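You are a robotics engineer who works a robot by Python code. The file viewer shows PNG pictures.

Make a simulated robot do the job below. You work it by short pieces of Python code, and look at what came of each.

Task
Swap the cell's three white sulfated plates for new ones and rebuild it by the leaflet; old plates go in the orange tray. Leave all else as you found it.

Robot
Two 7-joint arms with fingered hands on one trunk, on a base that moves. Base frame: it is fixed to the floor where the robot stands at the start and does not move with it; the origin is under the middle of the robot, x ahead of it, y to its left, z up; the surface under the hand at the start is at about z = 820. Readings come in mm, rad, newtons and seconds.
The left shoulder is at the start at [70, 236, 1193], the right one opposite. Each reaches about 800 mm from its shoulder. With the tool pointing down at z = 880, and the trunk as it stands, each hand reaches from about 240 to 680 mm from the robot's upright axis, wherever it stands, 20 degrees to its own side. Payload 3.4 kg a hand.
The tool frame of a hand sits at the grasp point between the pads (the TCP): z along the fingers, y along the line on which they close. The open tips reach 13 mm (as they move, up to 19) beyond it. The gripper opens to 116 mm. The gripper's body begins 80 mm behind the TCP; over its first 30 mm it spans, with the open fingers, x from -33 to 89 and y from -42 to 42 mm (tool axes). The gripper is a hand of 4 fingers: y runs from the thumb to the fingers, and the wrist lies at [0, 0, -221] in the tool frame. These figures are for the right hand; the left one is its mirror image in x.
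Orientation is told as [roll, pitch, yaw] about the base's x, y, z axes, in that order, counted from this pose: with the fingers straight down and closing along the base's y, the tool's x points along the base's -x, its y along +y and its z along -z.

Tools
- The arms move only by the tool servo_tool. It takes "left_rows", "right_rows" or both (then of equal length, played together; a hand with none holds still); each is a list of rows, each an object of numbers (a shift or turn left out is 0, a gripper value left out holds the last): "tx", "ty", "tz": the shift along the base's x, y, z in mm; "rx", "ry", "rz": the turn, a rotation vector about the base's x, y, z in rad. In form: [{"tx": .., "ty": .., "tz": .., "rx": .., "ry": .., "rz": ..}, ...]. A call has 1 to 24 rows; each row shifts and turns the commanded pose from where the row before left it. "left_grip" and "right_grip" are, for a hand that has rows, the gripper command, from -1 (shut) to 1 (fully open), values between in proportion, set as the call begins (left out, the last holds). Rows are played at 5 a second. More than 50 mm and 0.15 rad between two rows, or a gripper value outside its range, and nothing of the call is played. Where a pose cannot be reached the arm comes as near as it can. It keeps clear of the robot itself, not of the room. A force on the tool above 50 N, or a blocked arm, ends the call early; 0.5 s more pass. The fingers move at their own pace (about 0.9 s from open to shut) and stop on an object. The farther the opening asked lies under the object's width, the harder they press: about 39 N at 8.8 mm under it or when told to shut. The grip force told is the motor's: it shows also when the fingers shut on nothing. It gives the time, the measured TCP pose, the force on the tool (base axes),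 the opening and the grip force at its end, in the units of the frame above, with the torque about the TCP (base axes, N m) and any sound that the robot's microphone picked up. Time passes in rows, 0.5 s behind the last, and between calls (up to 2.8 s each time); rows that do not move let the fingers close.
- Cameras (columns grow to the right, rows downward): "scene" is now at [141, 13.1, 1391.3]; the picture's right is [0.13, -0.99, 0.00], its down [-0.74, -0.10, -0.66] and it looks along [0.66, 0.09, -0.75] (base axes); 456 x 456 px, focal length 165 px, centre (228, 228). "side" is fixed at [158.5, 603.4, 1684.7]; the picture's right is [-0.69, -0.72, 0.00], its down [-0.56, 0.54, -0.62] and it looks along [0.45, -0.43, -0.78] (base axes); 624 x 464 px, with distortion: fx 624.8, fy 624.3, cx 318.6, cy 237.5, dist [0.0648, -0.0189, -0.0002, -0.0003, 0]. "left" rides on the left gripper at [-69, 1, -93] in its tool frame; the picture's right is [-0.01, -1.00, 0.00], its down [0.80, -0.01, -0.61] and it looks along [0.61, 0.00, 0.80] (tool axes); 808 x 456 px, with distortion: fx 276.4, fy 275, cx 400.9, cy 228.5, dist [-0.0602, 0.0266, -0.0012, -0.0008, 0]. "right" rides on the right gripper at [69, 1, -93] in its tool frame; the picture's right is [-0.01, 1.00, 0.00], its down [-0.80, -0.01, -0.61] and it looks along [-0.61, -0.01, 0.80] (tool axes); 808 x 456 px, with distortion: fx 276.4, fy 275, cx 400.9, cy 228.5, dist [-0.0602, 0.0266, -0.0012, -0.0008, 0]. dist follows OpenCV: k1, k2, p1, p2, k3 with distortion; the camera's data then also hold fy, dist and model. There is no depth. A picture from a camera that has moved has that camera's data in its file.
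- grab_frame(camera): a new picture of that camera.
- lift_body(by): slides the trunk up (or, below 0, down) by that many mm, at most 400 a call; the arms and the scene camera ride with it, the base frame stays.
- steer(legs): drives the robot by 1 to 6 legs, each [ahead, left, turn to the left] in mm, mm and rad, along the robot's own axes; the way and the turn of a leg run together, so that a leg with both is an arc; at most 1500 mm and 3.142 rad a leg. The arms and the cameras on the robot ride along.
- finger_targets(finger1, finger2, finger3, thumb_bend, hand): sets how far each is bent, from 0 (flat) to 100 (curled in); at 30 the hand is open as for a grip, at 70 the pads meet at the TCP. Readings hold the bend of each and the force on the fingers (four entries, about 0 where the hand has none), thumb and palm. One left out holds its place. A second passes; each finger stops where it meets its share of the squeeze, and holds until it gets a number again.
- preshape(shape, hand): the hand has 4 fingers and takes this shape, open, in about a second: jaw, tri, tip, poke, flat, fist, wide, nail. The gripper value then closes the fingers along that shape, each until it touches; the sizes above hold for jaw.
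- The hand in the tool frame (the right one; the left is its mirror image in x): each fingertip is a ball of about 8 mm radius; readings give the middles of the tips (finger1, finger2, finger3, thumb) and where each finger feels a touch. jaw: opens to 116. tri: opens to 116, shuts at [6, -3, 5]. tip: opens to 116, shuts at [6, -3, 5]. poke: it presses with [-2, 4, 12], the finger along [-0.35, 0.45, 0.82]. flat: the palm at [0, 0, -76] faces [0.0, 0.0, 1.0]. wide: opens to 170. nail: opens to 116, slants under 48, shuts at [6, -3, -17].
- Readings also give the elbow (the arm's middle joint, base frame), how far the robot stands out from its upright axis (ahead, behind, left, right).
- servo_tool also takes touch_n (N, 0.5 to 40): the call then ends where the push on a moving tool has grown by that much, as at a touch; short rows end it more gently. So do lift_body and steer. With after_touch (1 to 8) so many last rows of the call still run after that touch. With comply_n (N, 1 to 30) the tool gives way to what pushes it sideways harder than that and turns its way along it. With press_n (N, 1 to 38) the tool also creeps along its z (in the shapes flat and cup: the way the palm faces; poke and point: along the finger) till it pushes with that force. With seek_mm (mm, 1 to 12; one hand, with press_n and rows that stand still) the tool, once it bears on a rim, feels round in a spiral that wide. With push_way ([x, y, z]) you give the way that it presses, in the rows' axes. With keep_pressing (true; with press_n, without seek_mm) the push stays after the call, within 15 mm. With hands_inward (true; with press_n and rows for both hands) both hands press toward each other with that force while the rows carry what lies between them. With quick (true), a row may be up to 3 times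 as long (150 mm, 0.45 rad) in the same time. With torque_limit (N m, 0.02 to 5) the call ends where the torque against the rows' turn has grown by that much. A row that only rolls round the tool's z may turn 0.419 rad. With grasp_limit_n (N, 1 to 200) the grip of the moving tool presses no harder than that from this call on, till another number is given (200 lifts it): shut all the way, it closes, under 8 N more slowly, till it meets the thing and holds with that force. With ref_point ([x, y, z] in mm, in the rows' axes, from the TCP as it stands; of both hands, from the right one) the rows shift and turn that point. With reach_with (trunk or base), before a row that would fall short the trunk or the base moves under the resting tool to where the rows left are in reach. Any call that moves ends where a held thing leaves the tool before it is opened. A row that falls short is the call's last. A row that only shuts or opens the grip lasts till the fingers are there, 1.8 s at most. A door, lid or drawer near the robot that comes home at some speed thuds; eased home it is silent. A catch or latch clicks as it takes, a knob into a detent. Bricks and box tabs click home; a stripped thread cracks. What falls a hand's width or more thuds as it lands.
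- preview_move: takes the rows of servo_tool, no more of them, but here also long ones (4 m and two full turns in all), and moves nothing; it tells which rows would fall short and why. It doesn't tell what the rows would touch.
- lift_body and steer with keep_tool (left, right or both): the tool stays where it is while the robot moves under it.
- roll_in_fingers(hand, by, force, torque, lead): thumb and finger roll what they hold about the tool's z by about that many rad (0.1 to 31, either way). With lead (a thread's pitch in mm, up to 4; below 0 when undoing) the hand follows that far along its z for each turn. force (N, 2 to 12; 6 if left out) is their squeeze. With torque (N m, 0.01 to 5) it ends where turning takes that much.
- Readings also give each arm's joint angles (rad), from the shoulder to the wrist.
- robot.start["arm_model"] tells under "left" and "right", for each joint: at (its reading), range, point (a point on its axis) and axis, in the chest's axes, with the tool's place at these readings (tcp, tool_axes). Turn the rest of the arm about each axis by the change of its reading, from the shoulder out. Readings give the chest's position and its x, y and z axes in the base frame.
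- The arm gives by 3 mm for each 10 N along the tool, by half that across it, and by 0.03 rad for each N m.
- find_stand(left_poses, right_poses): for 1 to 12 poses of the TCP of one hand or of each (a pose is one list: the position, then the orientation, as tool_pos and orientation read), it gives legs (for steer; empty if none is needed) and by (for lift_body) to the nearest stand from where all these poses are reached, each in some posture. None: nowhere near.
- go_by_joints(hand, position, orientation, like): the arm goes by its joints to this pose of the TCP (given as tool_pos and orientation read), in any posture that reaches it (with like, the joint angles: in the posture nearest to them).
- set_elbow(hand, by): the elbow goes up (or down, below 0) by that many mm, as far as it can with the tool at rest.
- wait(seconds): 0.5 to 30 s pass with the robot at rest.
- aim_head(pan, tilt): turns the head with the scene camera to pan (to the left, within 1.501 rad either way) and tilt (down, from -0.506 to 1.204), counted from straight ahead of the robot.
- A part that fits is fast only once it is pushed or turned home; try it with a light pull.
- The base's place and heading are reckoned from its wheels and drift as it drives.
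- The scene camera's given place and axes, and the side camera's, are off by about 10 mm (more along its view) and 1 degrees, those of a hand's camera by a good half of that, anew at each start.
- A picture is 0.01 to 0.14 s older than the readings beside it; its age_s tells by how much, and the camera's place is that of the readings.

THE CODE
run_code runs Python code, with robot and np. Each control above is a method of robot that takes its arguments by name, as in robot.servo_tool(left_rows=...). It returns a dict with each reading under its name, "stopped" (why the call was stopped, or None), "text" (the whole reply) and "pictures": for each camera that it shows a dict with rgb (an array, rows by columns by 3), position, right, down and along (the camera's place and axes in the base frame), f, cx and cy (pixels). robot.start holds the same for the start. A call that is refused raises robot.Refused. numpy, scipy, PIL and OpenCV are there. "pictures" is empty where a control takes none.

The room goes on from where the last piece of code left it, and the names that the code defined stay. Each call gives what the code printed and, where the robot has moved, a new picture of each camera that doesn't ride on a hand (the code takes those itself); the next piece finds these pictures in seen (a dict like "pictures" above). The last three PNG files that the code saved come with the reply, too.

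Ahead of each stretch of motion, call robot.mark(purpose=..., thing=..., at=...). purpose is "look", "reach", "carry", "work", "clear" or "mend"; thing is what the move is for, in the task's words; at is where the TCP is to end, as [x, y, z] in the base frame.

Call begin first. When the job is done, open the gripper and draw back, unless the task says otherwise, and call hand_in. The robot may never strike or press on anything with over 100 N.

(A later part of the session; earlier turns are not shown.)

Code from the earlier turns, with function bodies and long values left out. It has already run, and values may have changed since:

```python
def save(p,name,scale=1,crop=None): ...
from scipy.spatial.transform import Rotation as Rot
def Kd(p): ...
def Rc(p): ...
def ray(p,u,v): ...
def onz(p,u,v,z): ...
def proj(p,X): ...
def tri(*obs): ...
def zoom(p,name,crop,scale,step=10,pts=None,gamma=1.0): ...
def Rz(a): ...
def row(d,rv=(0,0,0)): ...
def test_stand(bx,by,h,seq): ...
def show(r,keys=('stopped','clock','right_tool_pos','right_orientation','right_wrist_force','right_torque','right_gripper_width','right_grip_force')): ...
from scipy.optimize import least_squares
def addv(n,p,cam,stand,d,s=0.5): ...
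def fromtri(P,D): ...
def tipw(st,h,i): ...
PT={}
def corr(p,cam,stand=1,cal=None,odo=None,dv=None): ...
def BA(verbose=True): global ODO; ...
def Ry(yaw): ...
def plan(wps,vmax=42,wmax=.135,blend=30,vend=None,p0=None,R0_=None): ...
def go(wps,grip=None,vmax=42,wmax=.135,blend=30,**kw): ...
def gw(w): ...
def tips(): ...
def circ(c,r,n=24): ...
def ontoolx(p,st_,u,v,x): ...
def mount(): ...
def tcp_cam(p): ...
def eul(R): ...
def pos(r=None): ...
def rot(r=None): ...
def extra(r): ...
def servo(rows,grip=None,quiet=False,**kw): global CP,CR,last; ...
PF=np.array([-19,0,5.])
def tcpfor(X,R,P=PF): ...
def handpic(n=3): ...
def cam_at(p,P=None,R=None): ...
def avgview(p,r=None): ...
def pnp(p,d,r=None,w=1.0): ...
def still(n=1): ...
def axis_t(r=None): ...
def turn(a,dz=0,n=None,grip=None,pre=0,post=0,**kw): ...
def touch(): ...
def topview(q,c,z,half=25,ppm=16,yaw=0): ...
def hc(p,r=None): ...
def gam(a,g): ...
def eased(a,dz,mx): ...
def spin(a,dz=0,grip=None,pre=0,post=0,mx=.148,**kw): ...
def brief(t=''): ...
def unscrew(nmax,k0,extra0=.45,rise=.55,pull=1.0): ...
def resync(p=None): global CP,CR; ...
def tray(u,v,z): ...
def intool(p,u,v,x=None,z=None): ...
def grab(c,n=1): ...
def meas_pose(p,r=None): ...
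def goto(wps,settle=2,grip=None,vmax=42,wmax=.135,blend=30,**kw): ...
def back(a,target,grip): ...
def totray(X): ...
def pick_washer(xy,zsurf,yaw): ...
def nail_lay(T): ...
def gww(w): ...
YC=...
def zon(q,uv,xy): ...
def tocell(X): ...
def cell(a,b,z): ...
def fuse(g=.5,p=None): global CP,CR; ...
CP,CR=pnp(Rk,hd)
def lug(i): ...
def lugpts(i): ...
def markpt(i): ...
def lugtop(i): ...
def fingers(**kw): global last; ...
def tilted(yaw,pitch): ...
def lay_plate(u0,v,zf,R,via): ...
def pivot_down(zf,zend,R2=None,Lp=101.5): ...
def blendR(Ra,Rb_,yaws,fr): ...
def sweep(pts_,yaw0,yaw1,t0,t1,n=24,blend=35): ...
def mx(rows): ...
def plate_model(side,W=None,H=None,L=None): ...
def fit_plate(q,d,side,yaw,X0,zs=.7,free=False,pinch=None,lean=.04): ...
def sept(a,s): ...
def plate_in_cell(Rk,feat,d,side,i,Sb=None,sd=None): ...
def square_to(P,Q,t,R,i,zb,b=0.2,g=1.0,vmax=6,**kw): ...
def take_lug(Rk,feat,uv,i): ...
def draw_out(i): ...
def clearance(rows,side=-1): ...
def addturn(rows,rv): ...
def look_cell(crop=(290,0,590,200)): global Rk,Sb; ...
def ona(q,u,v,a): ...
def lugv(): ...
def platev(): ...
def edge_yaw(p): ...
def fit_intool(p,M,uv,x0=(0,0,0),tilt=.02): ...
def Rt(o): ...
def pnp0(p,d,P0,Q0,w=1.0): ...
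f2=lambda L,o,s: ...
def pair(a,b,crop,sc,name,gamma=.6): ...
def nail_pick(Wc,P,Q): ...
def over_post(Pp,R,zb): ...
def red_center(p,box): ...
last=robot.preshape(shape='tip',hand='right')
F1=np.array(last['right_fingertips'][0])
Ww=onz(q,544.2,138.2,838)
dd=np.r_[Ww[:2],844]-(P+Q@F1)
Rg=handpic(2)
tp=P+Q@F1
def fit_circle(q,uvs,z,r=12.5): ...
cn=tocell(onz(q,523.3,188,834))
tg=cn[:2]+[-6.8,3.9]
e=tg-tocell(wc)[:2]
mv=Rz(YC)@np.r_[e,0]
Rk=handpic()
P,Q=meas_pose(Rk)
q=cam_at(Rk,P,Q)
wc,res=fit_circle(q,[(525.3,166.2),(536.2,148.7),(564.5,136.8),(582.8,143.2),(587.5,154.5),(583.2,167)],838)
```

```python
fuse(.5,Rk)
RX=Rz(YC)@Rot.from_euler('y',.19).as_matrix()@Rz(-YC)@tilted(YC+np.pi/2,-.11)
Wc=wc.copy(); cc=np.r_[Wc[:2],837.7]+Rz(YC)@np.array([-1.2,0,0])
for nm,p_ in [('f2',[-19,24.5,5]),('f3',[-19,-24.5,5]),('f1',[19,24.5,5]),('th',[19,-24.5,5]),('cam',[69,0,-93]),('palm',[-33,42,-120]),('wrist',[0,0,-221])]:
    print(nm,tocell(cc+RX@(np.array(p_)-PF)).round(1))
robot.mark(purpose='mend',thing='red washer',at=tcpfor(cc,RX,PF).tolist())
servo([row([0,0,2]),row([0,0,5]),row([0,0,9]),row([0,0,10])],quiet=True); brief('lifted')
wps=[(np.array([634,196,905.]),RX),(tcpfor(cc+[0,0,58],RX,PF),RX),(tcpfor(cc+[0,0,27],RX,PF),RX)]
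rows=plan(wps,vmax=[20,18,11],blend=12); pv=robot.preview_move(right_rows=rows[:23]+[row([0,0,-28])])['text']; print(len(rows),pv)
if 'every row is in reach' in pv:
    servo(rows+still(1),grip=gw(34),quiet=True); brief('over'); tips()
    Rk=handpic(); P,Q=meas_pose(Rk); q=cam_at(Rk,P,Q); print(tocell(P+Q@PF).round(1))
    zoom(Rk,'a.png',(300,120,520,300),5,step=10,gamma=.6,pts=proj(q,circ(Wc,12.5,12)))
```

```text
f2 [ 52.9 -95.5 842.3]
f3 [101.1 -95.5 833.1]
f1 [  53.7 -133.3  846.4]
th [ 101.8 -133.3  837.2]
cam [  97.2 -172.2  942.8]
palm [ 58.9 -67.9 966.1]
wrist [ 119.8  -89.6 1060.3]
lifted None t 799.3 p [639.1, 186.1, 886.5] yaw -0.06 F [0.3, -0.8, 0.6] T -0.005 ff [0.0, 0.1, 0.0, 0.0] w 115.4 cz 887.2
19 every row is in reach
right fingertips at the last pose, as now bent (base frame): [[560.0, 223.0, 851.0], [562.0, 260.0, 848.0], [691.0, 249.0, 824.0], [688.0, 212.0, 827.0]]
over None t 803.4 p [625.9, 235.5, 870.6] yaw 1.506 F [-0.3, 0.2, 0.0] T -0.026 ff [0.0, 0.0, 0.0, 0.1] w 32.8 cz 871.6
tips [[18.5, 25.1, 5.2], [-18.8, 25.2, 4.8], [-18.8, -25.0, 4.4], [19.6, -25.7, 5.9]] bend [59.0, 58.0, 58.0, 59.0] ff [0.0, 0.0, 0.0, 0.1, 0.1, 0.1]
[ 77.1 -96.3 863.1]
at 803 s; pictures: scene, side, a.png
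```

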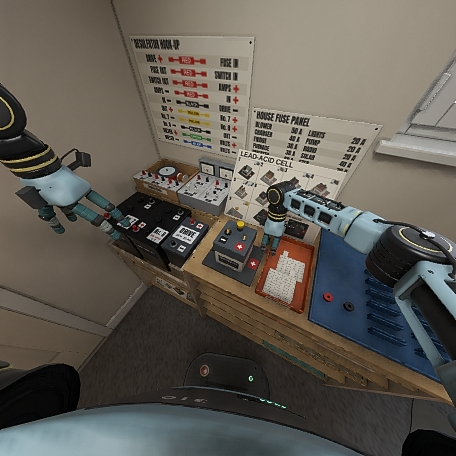

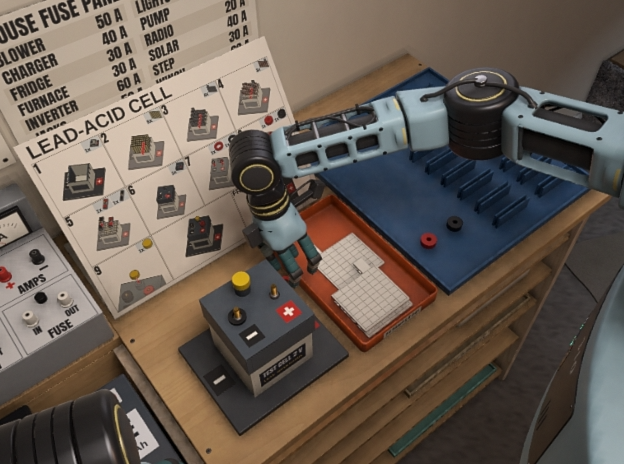

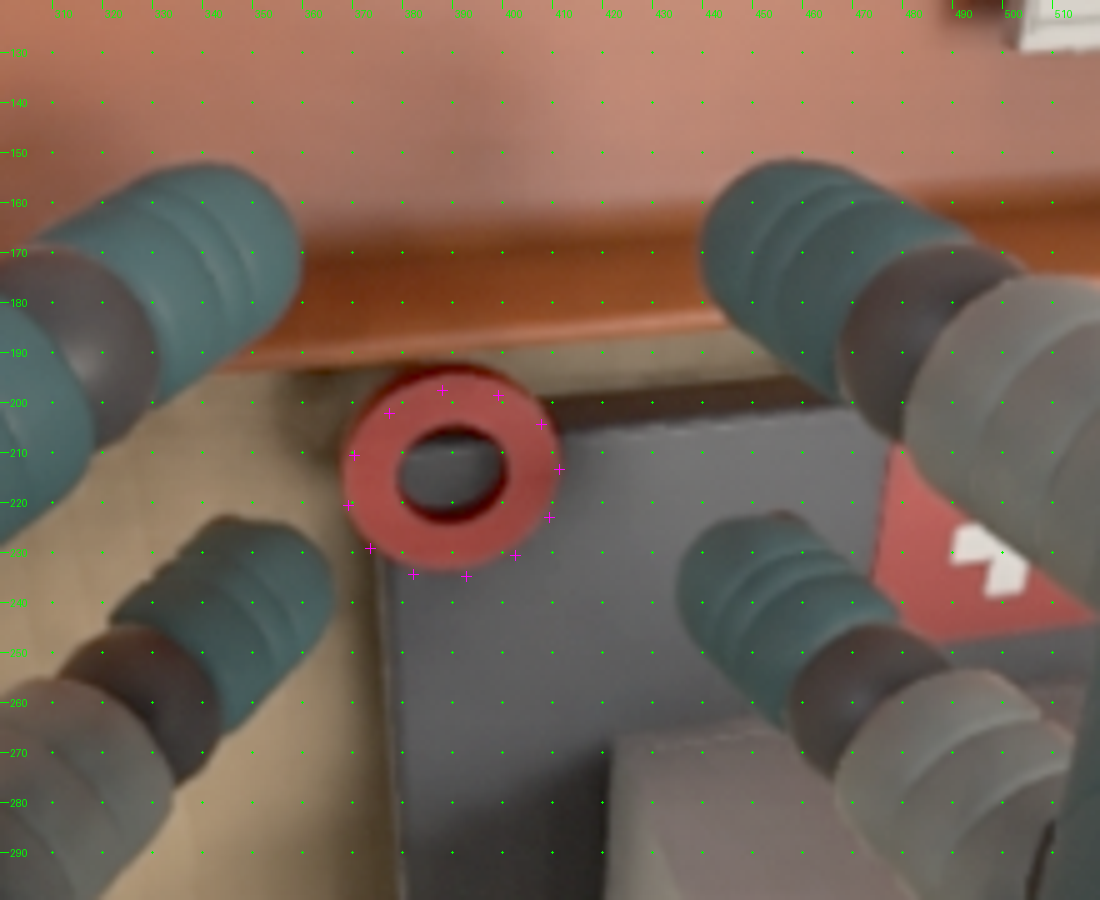

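```python
Wc=onz(q,390.1,214.3,838); print(tocell(Wc).round(1),'rim',tocell(onz(q,410,186,846)).round(1),'edge',tocell(onz(q,430,204,834)).round(1),tocell(onz(q,377,250,834)).round(1))
cc=np.r_[Wc[:2],838.5]+Rz(YC)@np.array([-1.2,0,0]); dd=cc-(P+Q@PF); print(dd.round(1))
go([(pos()+dd,None)],vmax=6,touch_n=2.5,quiet=True); brief('down'); touch()
servo(still(4),press_n=3,push_way=[0,0,-1],quiet=True); brief('press'); touch(); tips()
Rk=handpic(); P,Q=meas_pose(Rk); q=cam_at(Rk,P,Q)
print([tocell(P+Q@np.array(t_)).round(1) for t_ in last['right_fingertips']])
zoom(Rk,'a.png',(320,170,480,300),6,step=10,gamma=.6,pts=proj(q,circ(Wc,12.5,12)))
```

```text
[ 78.4 -97.3 838. ] rim [  68.5 -117.2  846. ] edge [ 53.4 -99.6 834. ] [ 86.9 -70.3 834. ]
[ -0.   -0.9 -24.6]
down None t 805.1 p [625.5, 234.5, 846.0] yaw 1.506 F [0.2, 0.2, 0.0] T -0.026 ff [0.0, 0.7, 0.0, 0.0] w 33.0 cz 847.0
['right_touch: [-, [-23.3, 26.3, 13.9], -, -]']
press None t 806.1 p [625.1, 234.6, 845.6] yaw 1.505 F [1.5, -2.0, 3.7] T 0.048 ff [0.0, 3.6, 0.0, 0.1] w 33.1 cz 845.6
['right_touch: [-, [-22.9, 26.8, 13.7], -, -]']
tips [[18.5, 25.1, 5.2], [-18.8, 25.2, 4.8], [-18.8, -25.0, 4.4], [19.6, -25.7, 5.9]] bend [59.0, 58.0, 58.0, 59.0] ff [0.0, 3.6, 0.0, 0.1, 0.0, 0.1]
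[array([  52.2, -133.9,  846.7]), array([ 51.5, -96.7, 843.1]), array([100.9, -96.8, 834.1]), array([ 102. , -135.1,  836.6])]
at 806 s; pictures: scene, side, a.png
```

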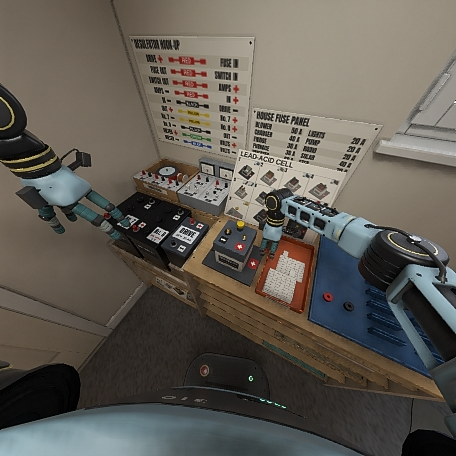

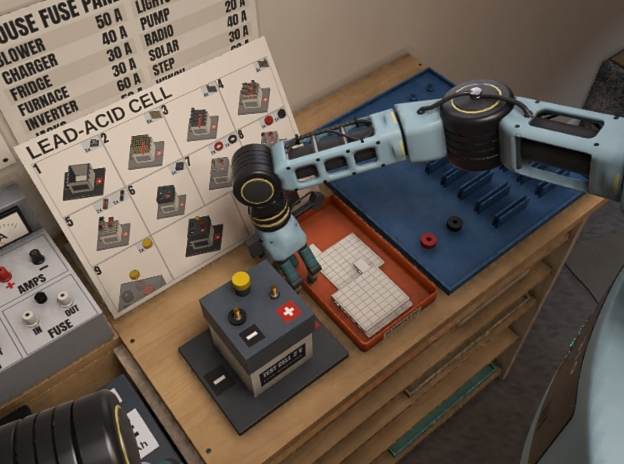

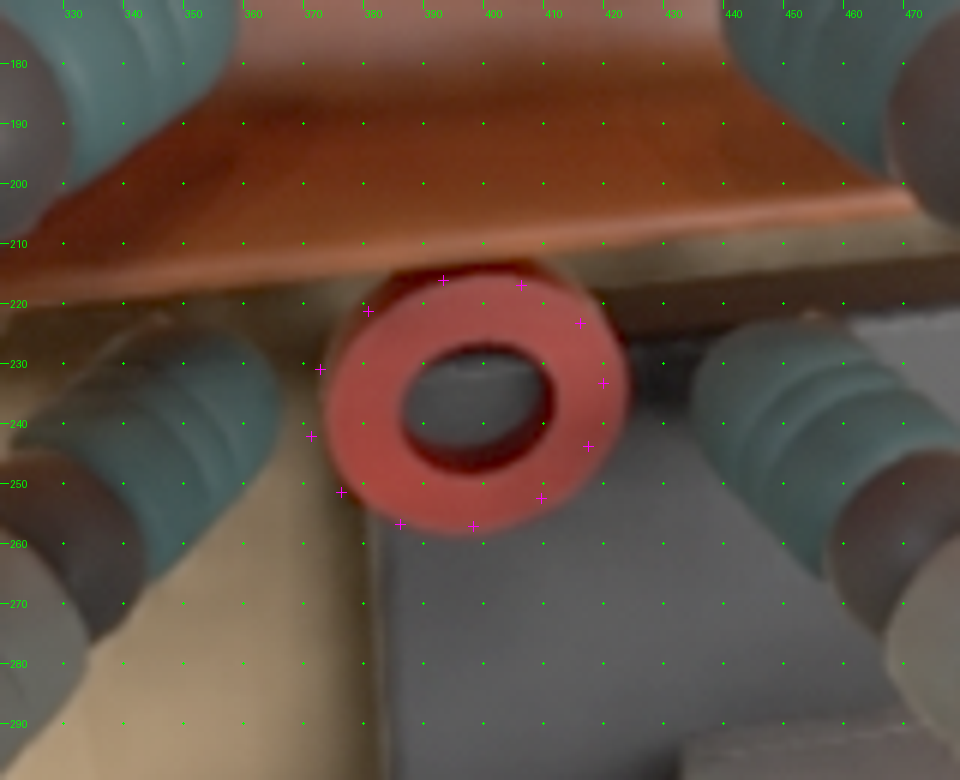

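```python
f2t=np.array(last['right_fingertips'][1]); rv=Rz(YC)@np.array([0,.03,0])
servo([row([0,0,-.4],rv/2)]*2,ref_point=(CR@f2t).tolist(),quiet=True)
servo(still(4),press_n=8,push_way=[0,0,-1],quiet=True); brief('press'); touch()
servo(still(7),grip=gw(2),grasp_limit_n=14,press_n=8,push_way=[0,0,-1],quiet=True); brief('shut'); touch(); tips()
Rg=handpic(2); zoom(Rg,'b.png',(320,170,480,300),6,step=10,gamma=.6)
P,Q=meas_pose(Rg); print([tocell(P+Q@np.array(t_)).round(1) for t_ in last['right_fingertips']])
```

```text
press None t 808.4 p [625.8, 235.5, 844.2] yaw 1.51 F [1.2, -0.4, 9.0] T 0.022 ff [0.0, 8.8, 0.0, 0.0] w 32.8 cz 844.2
['right_touch: [-, [-23.0, 27.7, 14.1], -, -]']
shut None t 814.7 p [627.0, 235.6, 843.3] yaw 1.509 F [0.6, 0.1, 6.2] T -0.059 ff [0.1, 7.5, 4.6, 0.0] w 7.6 cz 843.3
['right_touch: [-, [-20.7, 15.9, 7.7], [-18.9, -9.6, 5.8], -]']
tips [[18.3, 5.2, 4.2], [-18.9, 20.2, 3.2], [-19.2, -13.6, 4.2], [19.7, -7.6, 3.8]] bend [71.0, 62.0, 66.0, 72.0] ff [0.1, 7.5, 4.6, 0.0, 0.0, 0.0]
[array([  74.2, -132.7,  842.4]), array([ 59. , -95.6, 842.7]), array([ 91.8, -95.4, 834.5]), array([  86.9, -134.1,  840.2])]
at 815 s; pictures: scene, side, b.png
```

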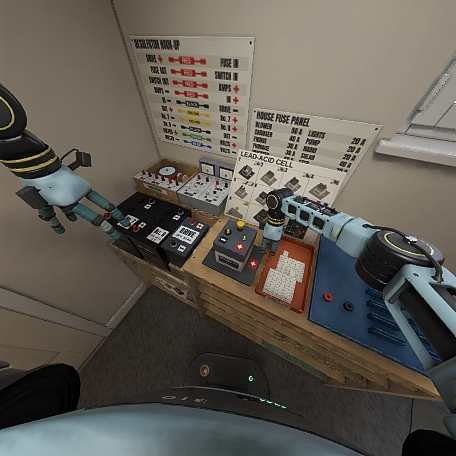

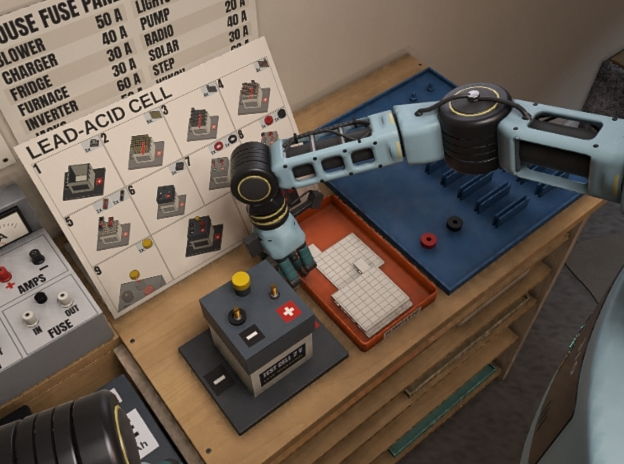

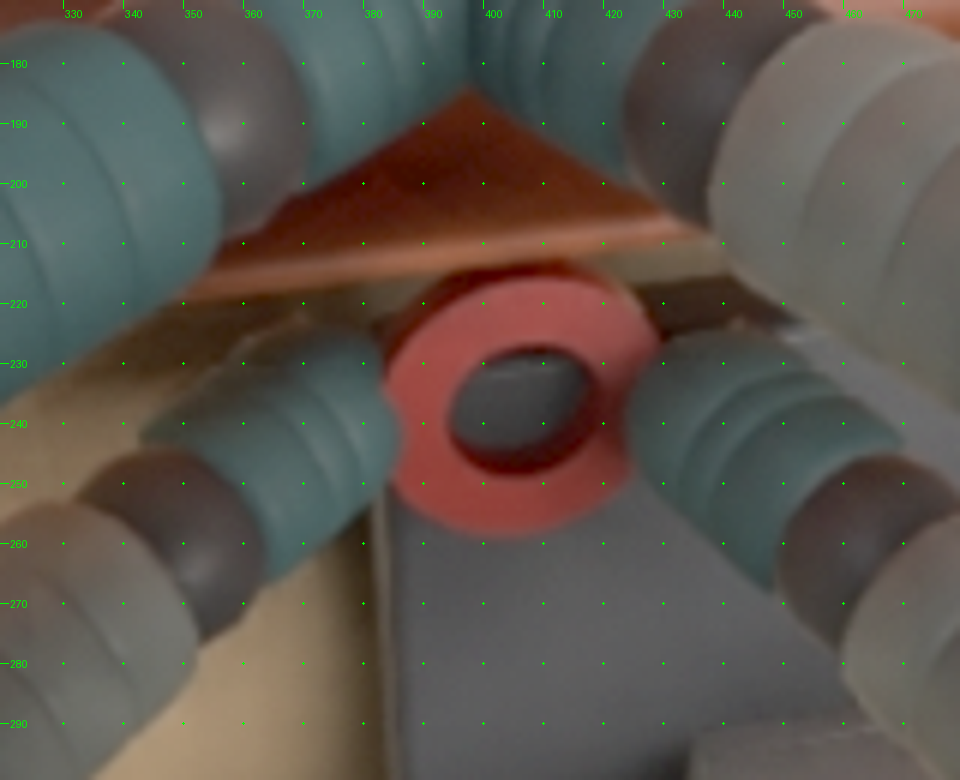

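```python
robot.mark(purpose='mend',thing='red washer',at=(pos()+[0,-3,3]).tolist())
servo([row([0,0,1.2])]*2+still(4),grip=gw(33),quiet=True); brief('open'); touch(); tips()
Rk=handpic(); P,Q=meas_pose(Rk); q=cam_at(Rk,P,Q)
print([tocell(P+Q@np.array(t_)).round(1) for t_ in last['right_fingertips']])
zoom(Rk,'a.png',(320,170,480,300),6,step=10,gamma=.6)
```

```text
open None t 816.4 p [626.5, 235.7, 843.0] yaw 1.504 F [0.4, -0.5, 3.0] T -0.023 ff [0.0, 2.9, 0.0, 0.0] w 32.1 cz 845.7
['right_touch: [-, [-23.0, 28.5, 13.9], -, -]']
tips [[19.0, 25.2, 5.1], [-18.9, 26.2, 5.1], [-19.2, -24.9, 5.0], [19.2, -24.3, 4.4]] bend [59.0, 58.0, 59.0, 59.0] ff [0.0, 2.9, 0.0, 0.0, 0.0, 0.1]
[array([  53.8, -133.6,  845.6]), array([ 52.1, -95.9, 841.7]), array([102. , -95.9, 830.9]), array([ 102.3, -134. ,  835.8])]
at 816 s; pictures: scene, side, a.png
```

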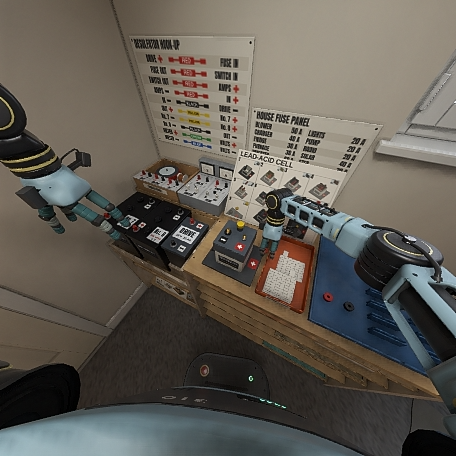

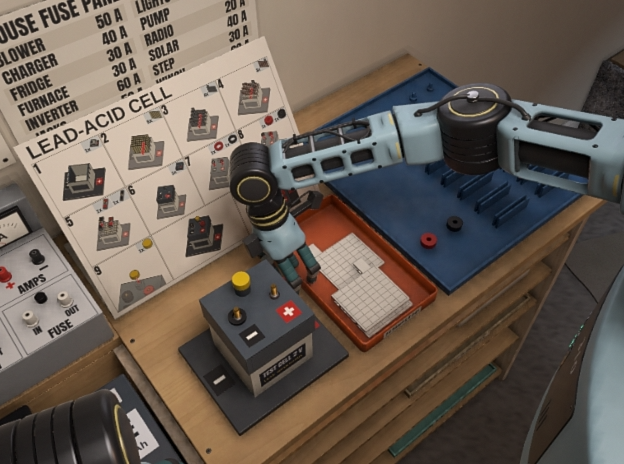

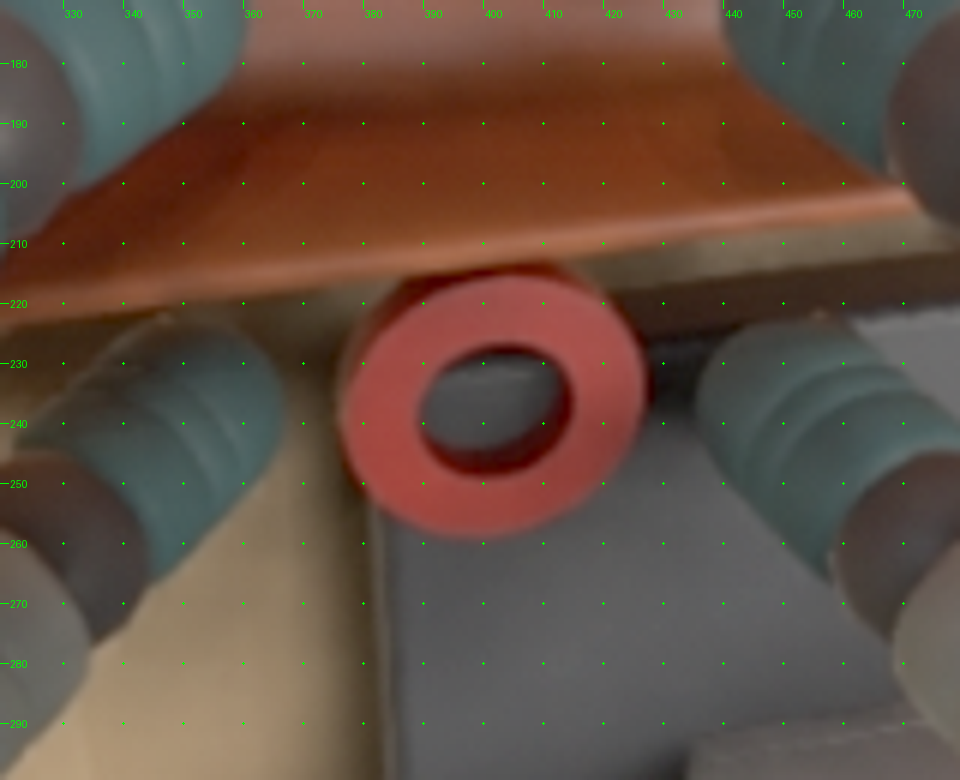

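```python
zb=833.0
w=tocell(onz(q,402,237.8,zb+4)); eb=np.mean([tocell(onz(q,*uv,zb))[1] for uv in [(462.8,222.5),(479.5,220.3),(401.2,230.8)]]); ea=tocell(onz(q,382.5,269.5,zb))[0]
print('washer',w.round(1),'edges',round(ea,1),round(eb,1),'rim',tocell(onz(q,399.5,211.5,845)).round(1))
ph=np.radians(12.5); n_=np.array([np.sin(ph),-np.cos(ph)]); off=((w[1]-18.5*np.sin(ph))-(eb-5.6))/np.cos(ph); print('chord offset',off)
RX2=Rz(YC)@Rz(ph)@Rot.from_euler('y',.12).as_matrix()@Rz(-ph)@Rz(-YC)@tilted(YC+np.pi/2+ph,-.14)
c2=w[:2]+off*n_; cc=cell(*c2,zb+4.3)
for nm,p_ in [('f2',[-19,24.5,5]),('f2 shut',[-19,18.5,5]),('f3',[-19,-24.5,5]),('f3 shut',[-19,-18.5,5]),('f1',[19,24.5,5]),('th',[19,-24.5,5]),('th link',[19,-36,-6]),('f2 link',[-19,36,-6]),('palm',[-33,42,-120])]:
    print(nm,tocell(cc+RX2@(np.array(p_)-PF)).round(1))
Pn=tcpfor(cc,RX2,PF); dd=Pn-P; Rn=RX2@Q.T@CR; print(dd.round(1))
rows=plan([(pos()+[0,0,3],None),(pos()+dd*[1,1,0]+[0,0,dd[2]+3.5],Rn)],vmax=2,wmax=.05,blend=1); print(len(rows),robot.preview_move(right_rows=rows)['text'])
```

```text
washer [ 77.  -96.8 837. ] edges 87.3 -98.7 rim [  79.7 -116.   845. ]
chord offset 3.636339462911446
f2 [  54.  -105.6  840.2]
f2 shut [  59.9 -104.3  839.5]
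f3 [101.5 -95.1 834.4]
f3 shut [ 95.7 -96.3 835.1]
f1 [  62.8 -142.2  845.5]
th [ 110.3 -131.7  839.6]
th link [ 122.4 -127.4  849.1]
f2 link [  43.8 -106.3  852.4]
palm [ 44.5 -75.6 963.3]
[ 3.2 -3.8  1.7]
8 every row is in reach
right fingertips at the last pose, as now bent (base frame): [[607.0, 208.0, 849.0], [600.0, 246.0, 844.0], [651.0, 252.0, 838.0], [655.0, 215.0, 843.0]]
at 816 s; pictures: scene, side
```

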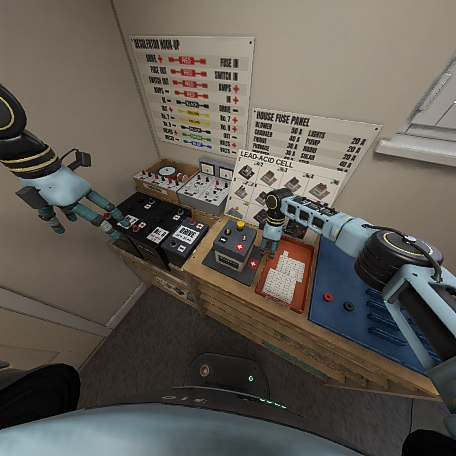

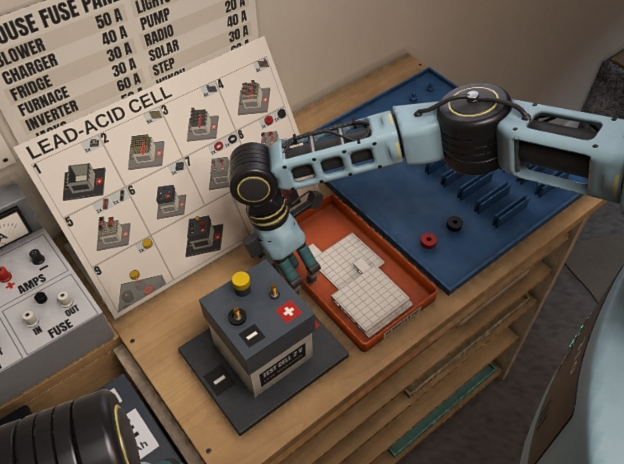

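```python
robot.mark(purpose='mend',thing='red washer',at=Pn.tolist())
servo(rows+still(1),quiet=True); brief('turned'); touch()
Rk=handpic(); P,Q=meas_pose(Rk); q=cam_at(Rk,P,Q)
print([tocell(P+Q@np.array(t_)).round(1) for t_ in last['right_fingertips']])
zoom(Rk,'a.png',(320,170,480,300),6,step=10,gamma=.6,pts=proj(q,circ(cell(*w),12.5,12)))
```

```text
turned None t 818.4 p [629.6, 230.6, 848.8] yaw 1.726 F [0.4, -0.2, 0.3] T 0.016 ff [0.1, 0.0, 0.0, 0.0] w 31.8 cz 850.9
[]
[array([  61.8, -143. ,  849.4]), array([  53.4, -106.8,  844.3]), array([101.3, -95.3, 838.2]), array([ 109.8, -132.2,  844.2])]
at 818 s; pictures: scene, side, a.png
```

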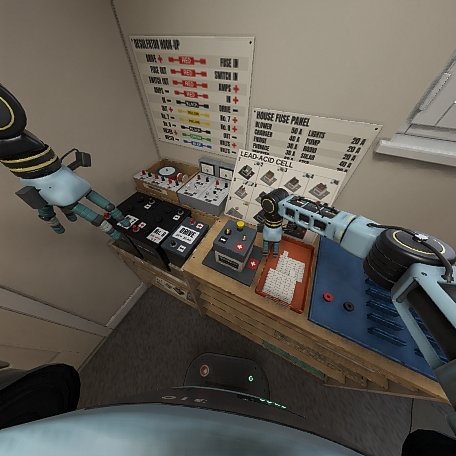

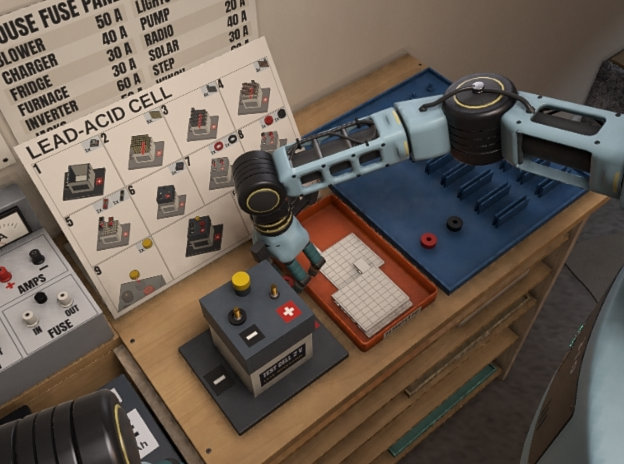

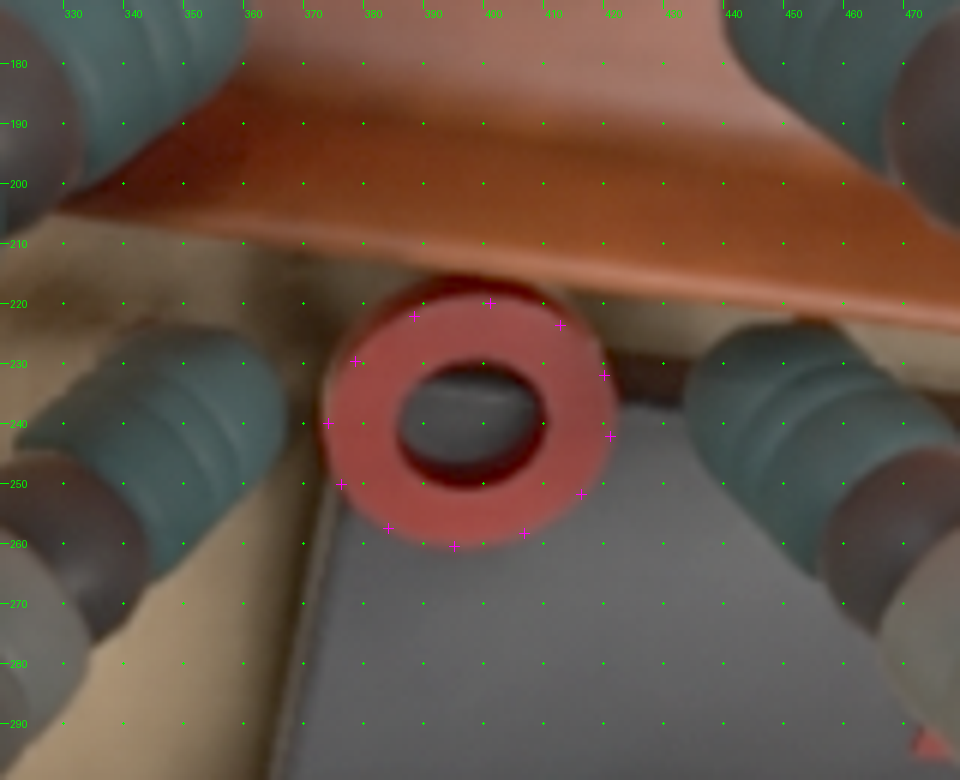

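```python
c=Rz(YC)@np.array([0,.6,0])
servo([row(c/2+[0,0,-1.3])]*2+[row([0,0,-1.3])]*2+still(1),touch_n=2,quiet=True); brief('sunk'); touch()
Rg=handpic(2); P,Q=meas_pose(Rg); T=[tocell(P+Q@np.array(t_)) for t_ in last['right_fingertips']]; print(np.round(T,1))
zoom(Rg,'b.png',(320,170,480,300),6,step=10,gamma=.6)
if T[1][2]<840.3:
    servo(still(9),grip=gw(8),grasp_limit_n=6,quiet=True); brief('shut'); touch(); tips()
    Rk=handpic(); P,Q=meas_pose(Rk); print([tocell(P+Q@np.array(t_)).round(1) for t_ in last['right_fingertips']])
    zoom(Rk,'a.png',(320,170,480,300),6,step=10,gamma=.6)
```

```text
sunk None t 819.8 p [629.8, 232.3, 844.3] yaw 1.726 F [-0.9, -0.7, 1.3] T -0.008 ff [0.0, 0.0, 0.1, 0.0] w 32.0 cz 845.7
['right_touch: [-, -, -, [10.5, -34.9, -7.8]]']
[[  61.7 -142.2  845.4]
 [  53.3 -106.1  840.3]
 [ 101.3  -94.5  834.2]
 [ 109.8 -131.5  840.2]]
shut None t 822.6 p [631.8, 230.7, 844.9] yaw 1.724 F [2.8, -1.3, 1.9] T 0.016 ff [0.0, 3.1, 4.0, 0.0] w 11.2 cz 845.7
['right_touch: [-, [-23.0, 8.7, 10.0], [-20.1, -7.6, 6.8], -]']
tips [[19.7, 5.8, 2.0], [-18.8, 8.7, 2.0], [-19.2, -12.1, 4.1], [19.7, -9.3, 3.3]] bend [72.0, 70.0, 67.0, 67.0] ff [0.0, 3.1, 4.0, 0.0, 0.1, 0.0]
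[array([  83.2, -139.3,  845.6]), array([  71.4, -102.9,  840.6]), array([ 91.3, -98.3, 836. ]), array([  97.7, -136.3,  842.6])]
at 823 s; pictures: scene, side, b.png, a.png
```

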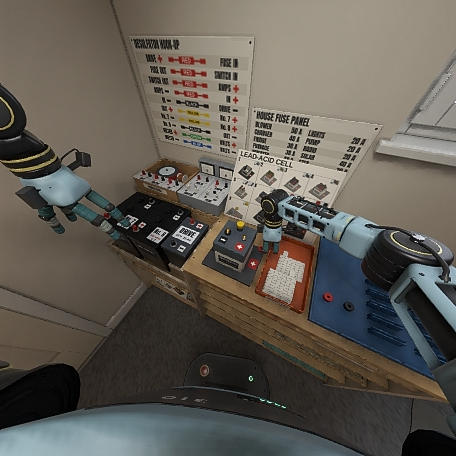

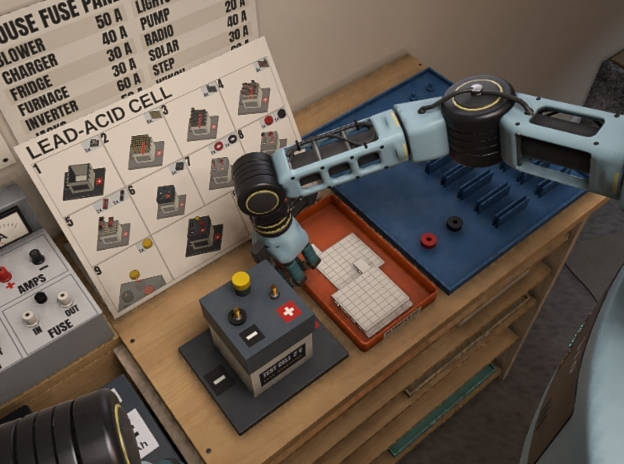

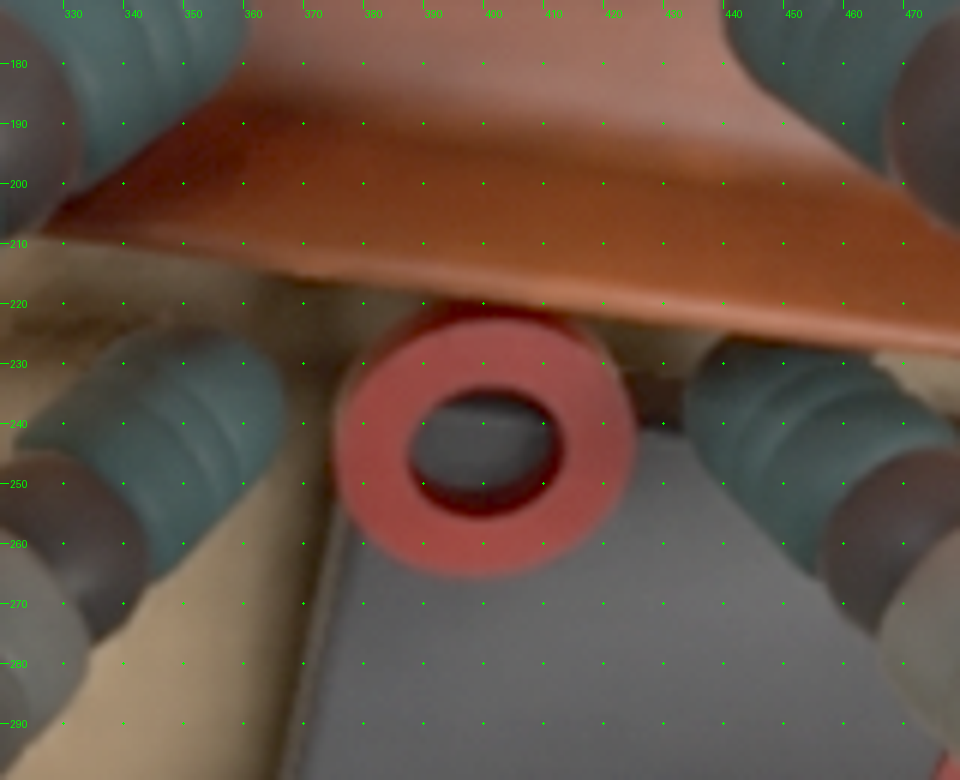

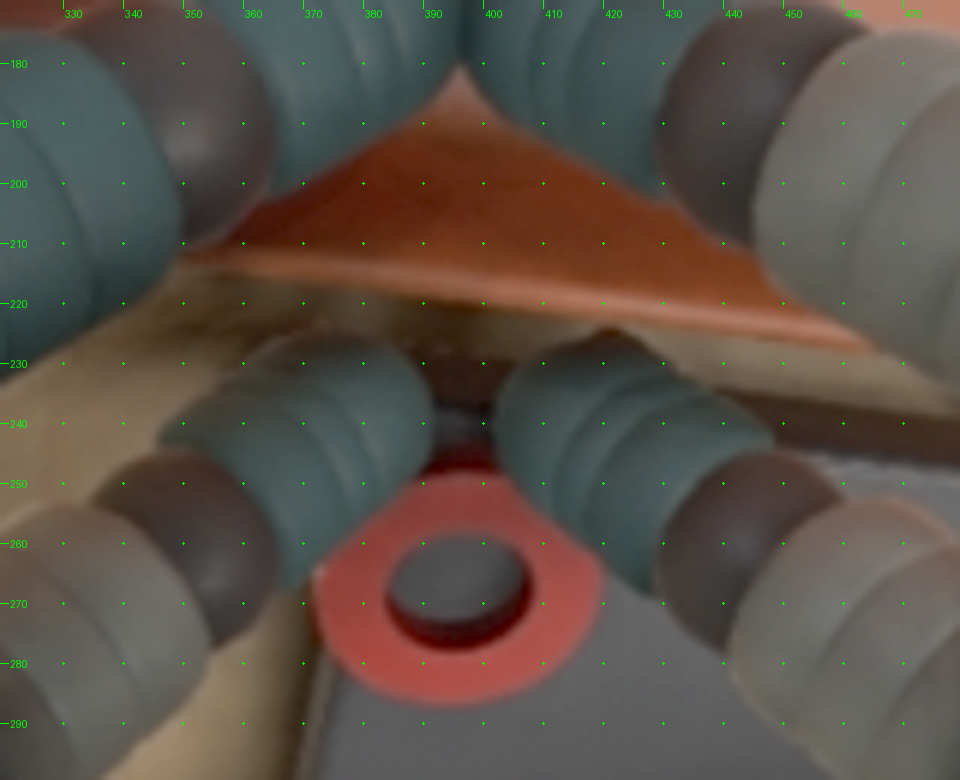

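```python
import time
Rk=handpic(1)
from PIL import Image
Image.fromarray(Rk['rgb']).resize((1616,912)).save('a.png')
s=robot.grab_frame(camera='side')['pictures']['side']; Image.fromarray(s['rgb']).resize((1248,928)).save('b.png')
s2=robot.grab_frame(camera='scene')['pictures']['scene']; Image.fromarray(s2['rgb']).resize((1140,1140)).save('c.png')
print(last['text'])
```

```text
clock: 822.6
left_tool_pos: [343.7, 622.9, 1121.7]
left_orientation: [-0.001, 0.002, 0.254]
left_wrist_force: [0.1, -0.8, 0.3]
left_mean force: [-0.1, 0.09, -0.08]
left_torque: [0.02, 0.02, 0.01]
left_gripper_width: 116.1
left_grip_force: 0.0
left_shape: jaw
left_bend: [30.0, 30.0, 30.0, 30.0]
left_finger forces: [0.0, 0.1, 0.1, 0.1, 0.0, 0.1]
left_fingertips: [[-19.2, 65.8, 4.8], [19.1, 66.3, 5.2], [19.5, -66.2, 4.8], [-19.1, -66.5, 5.0]]
left_joint angles: [0.093, 1.943, 0.251, 2.14, 2.07, -1.644, 2.189]
left_elbow: [48.2, 707.5, 1308.8]
right_tool_pos: [631.8, 230.7, 844.9]
right_orientation: [0.122, 0.14, 1.724]
right_wrist_force: [2.8, -1.3, 1.9]
right_mean force: [2.05, -1.39, 1.55]
right_torque: [0.01, 0.0, -0.03]
right_gripper_width: 11.2
right_grip_force: 5.1
right_shape: tip
right_bend: [72.0, 70.0, 67.0, 67.0]
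right_finger forces: [0.0, 3.1, 4.0, 0.0, 0.1, 0.0]
right_fingertips: [[19.7, 5.8, 2.0], [-18.8, 8.7, 2.0], [-19.2, -12.1, 4.1], [19.7, -9.3, 3.3]]
right_touch: [-, [-23.0, 8.7, 10.0], [-20.1, -7.6, 6.8], -]
right_joint angles: [1.342, 0.276, -1.649, 1.058, 1.452, -1.522, -2.229]
right_elbow: [480.3, 22.8, 1133.9]
right joints allow a turn about the tool's z of: [5.236, -0.698]
trunk travel left (down, up): [-706.0, 234.0]
robot x, y, heading: [85.7, 208.6, 0.255]
stands out: [615.0, 263.0, 565.0, 350.0]
chest position: [90.3, 212.2, 1200.2]
chest axes: [[0.9679, 0.2514, -0.0028], [-0.2514, 0.9679, -0.0007], [0.0025, 0.0013, 1.0]]
head pan, tilt: [0.131, 0.846]
at 823 s; pictures: a.png, b.png, c.png
```

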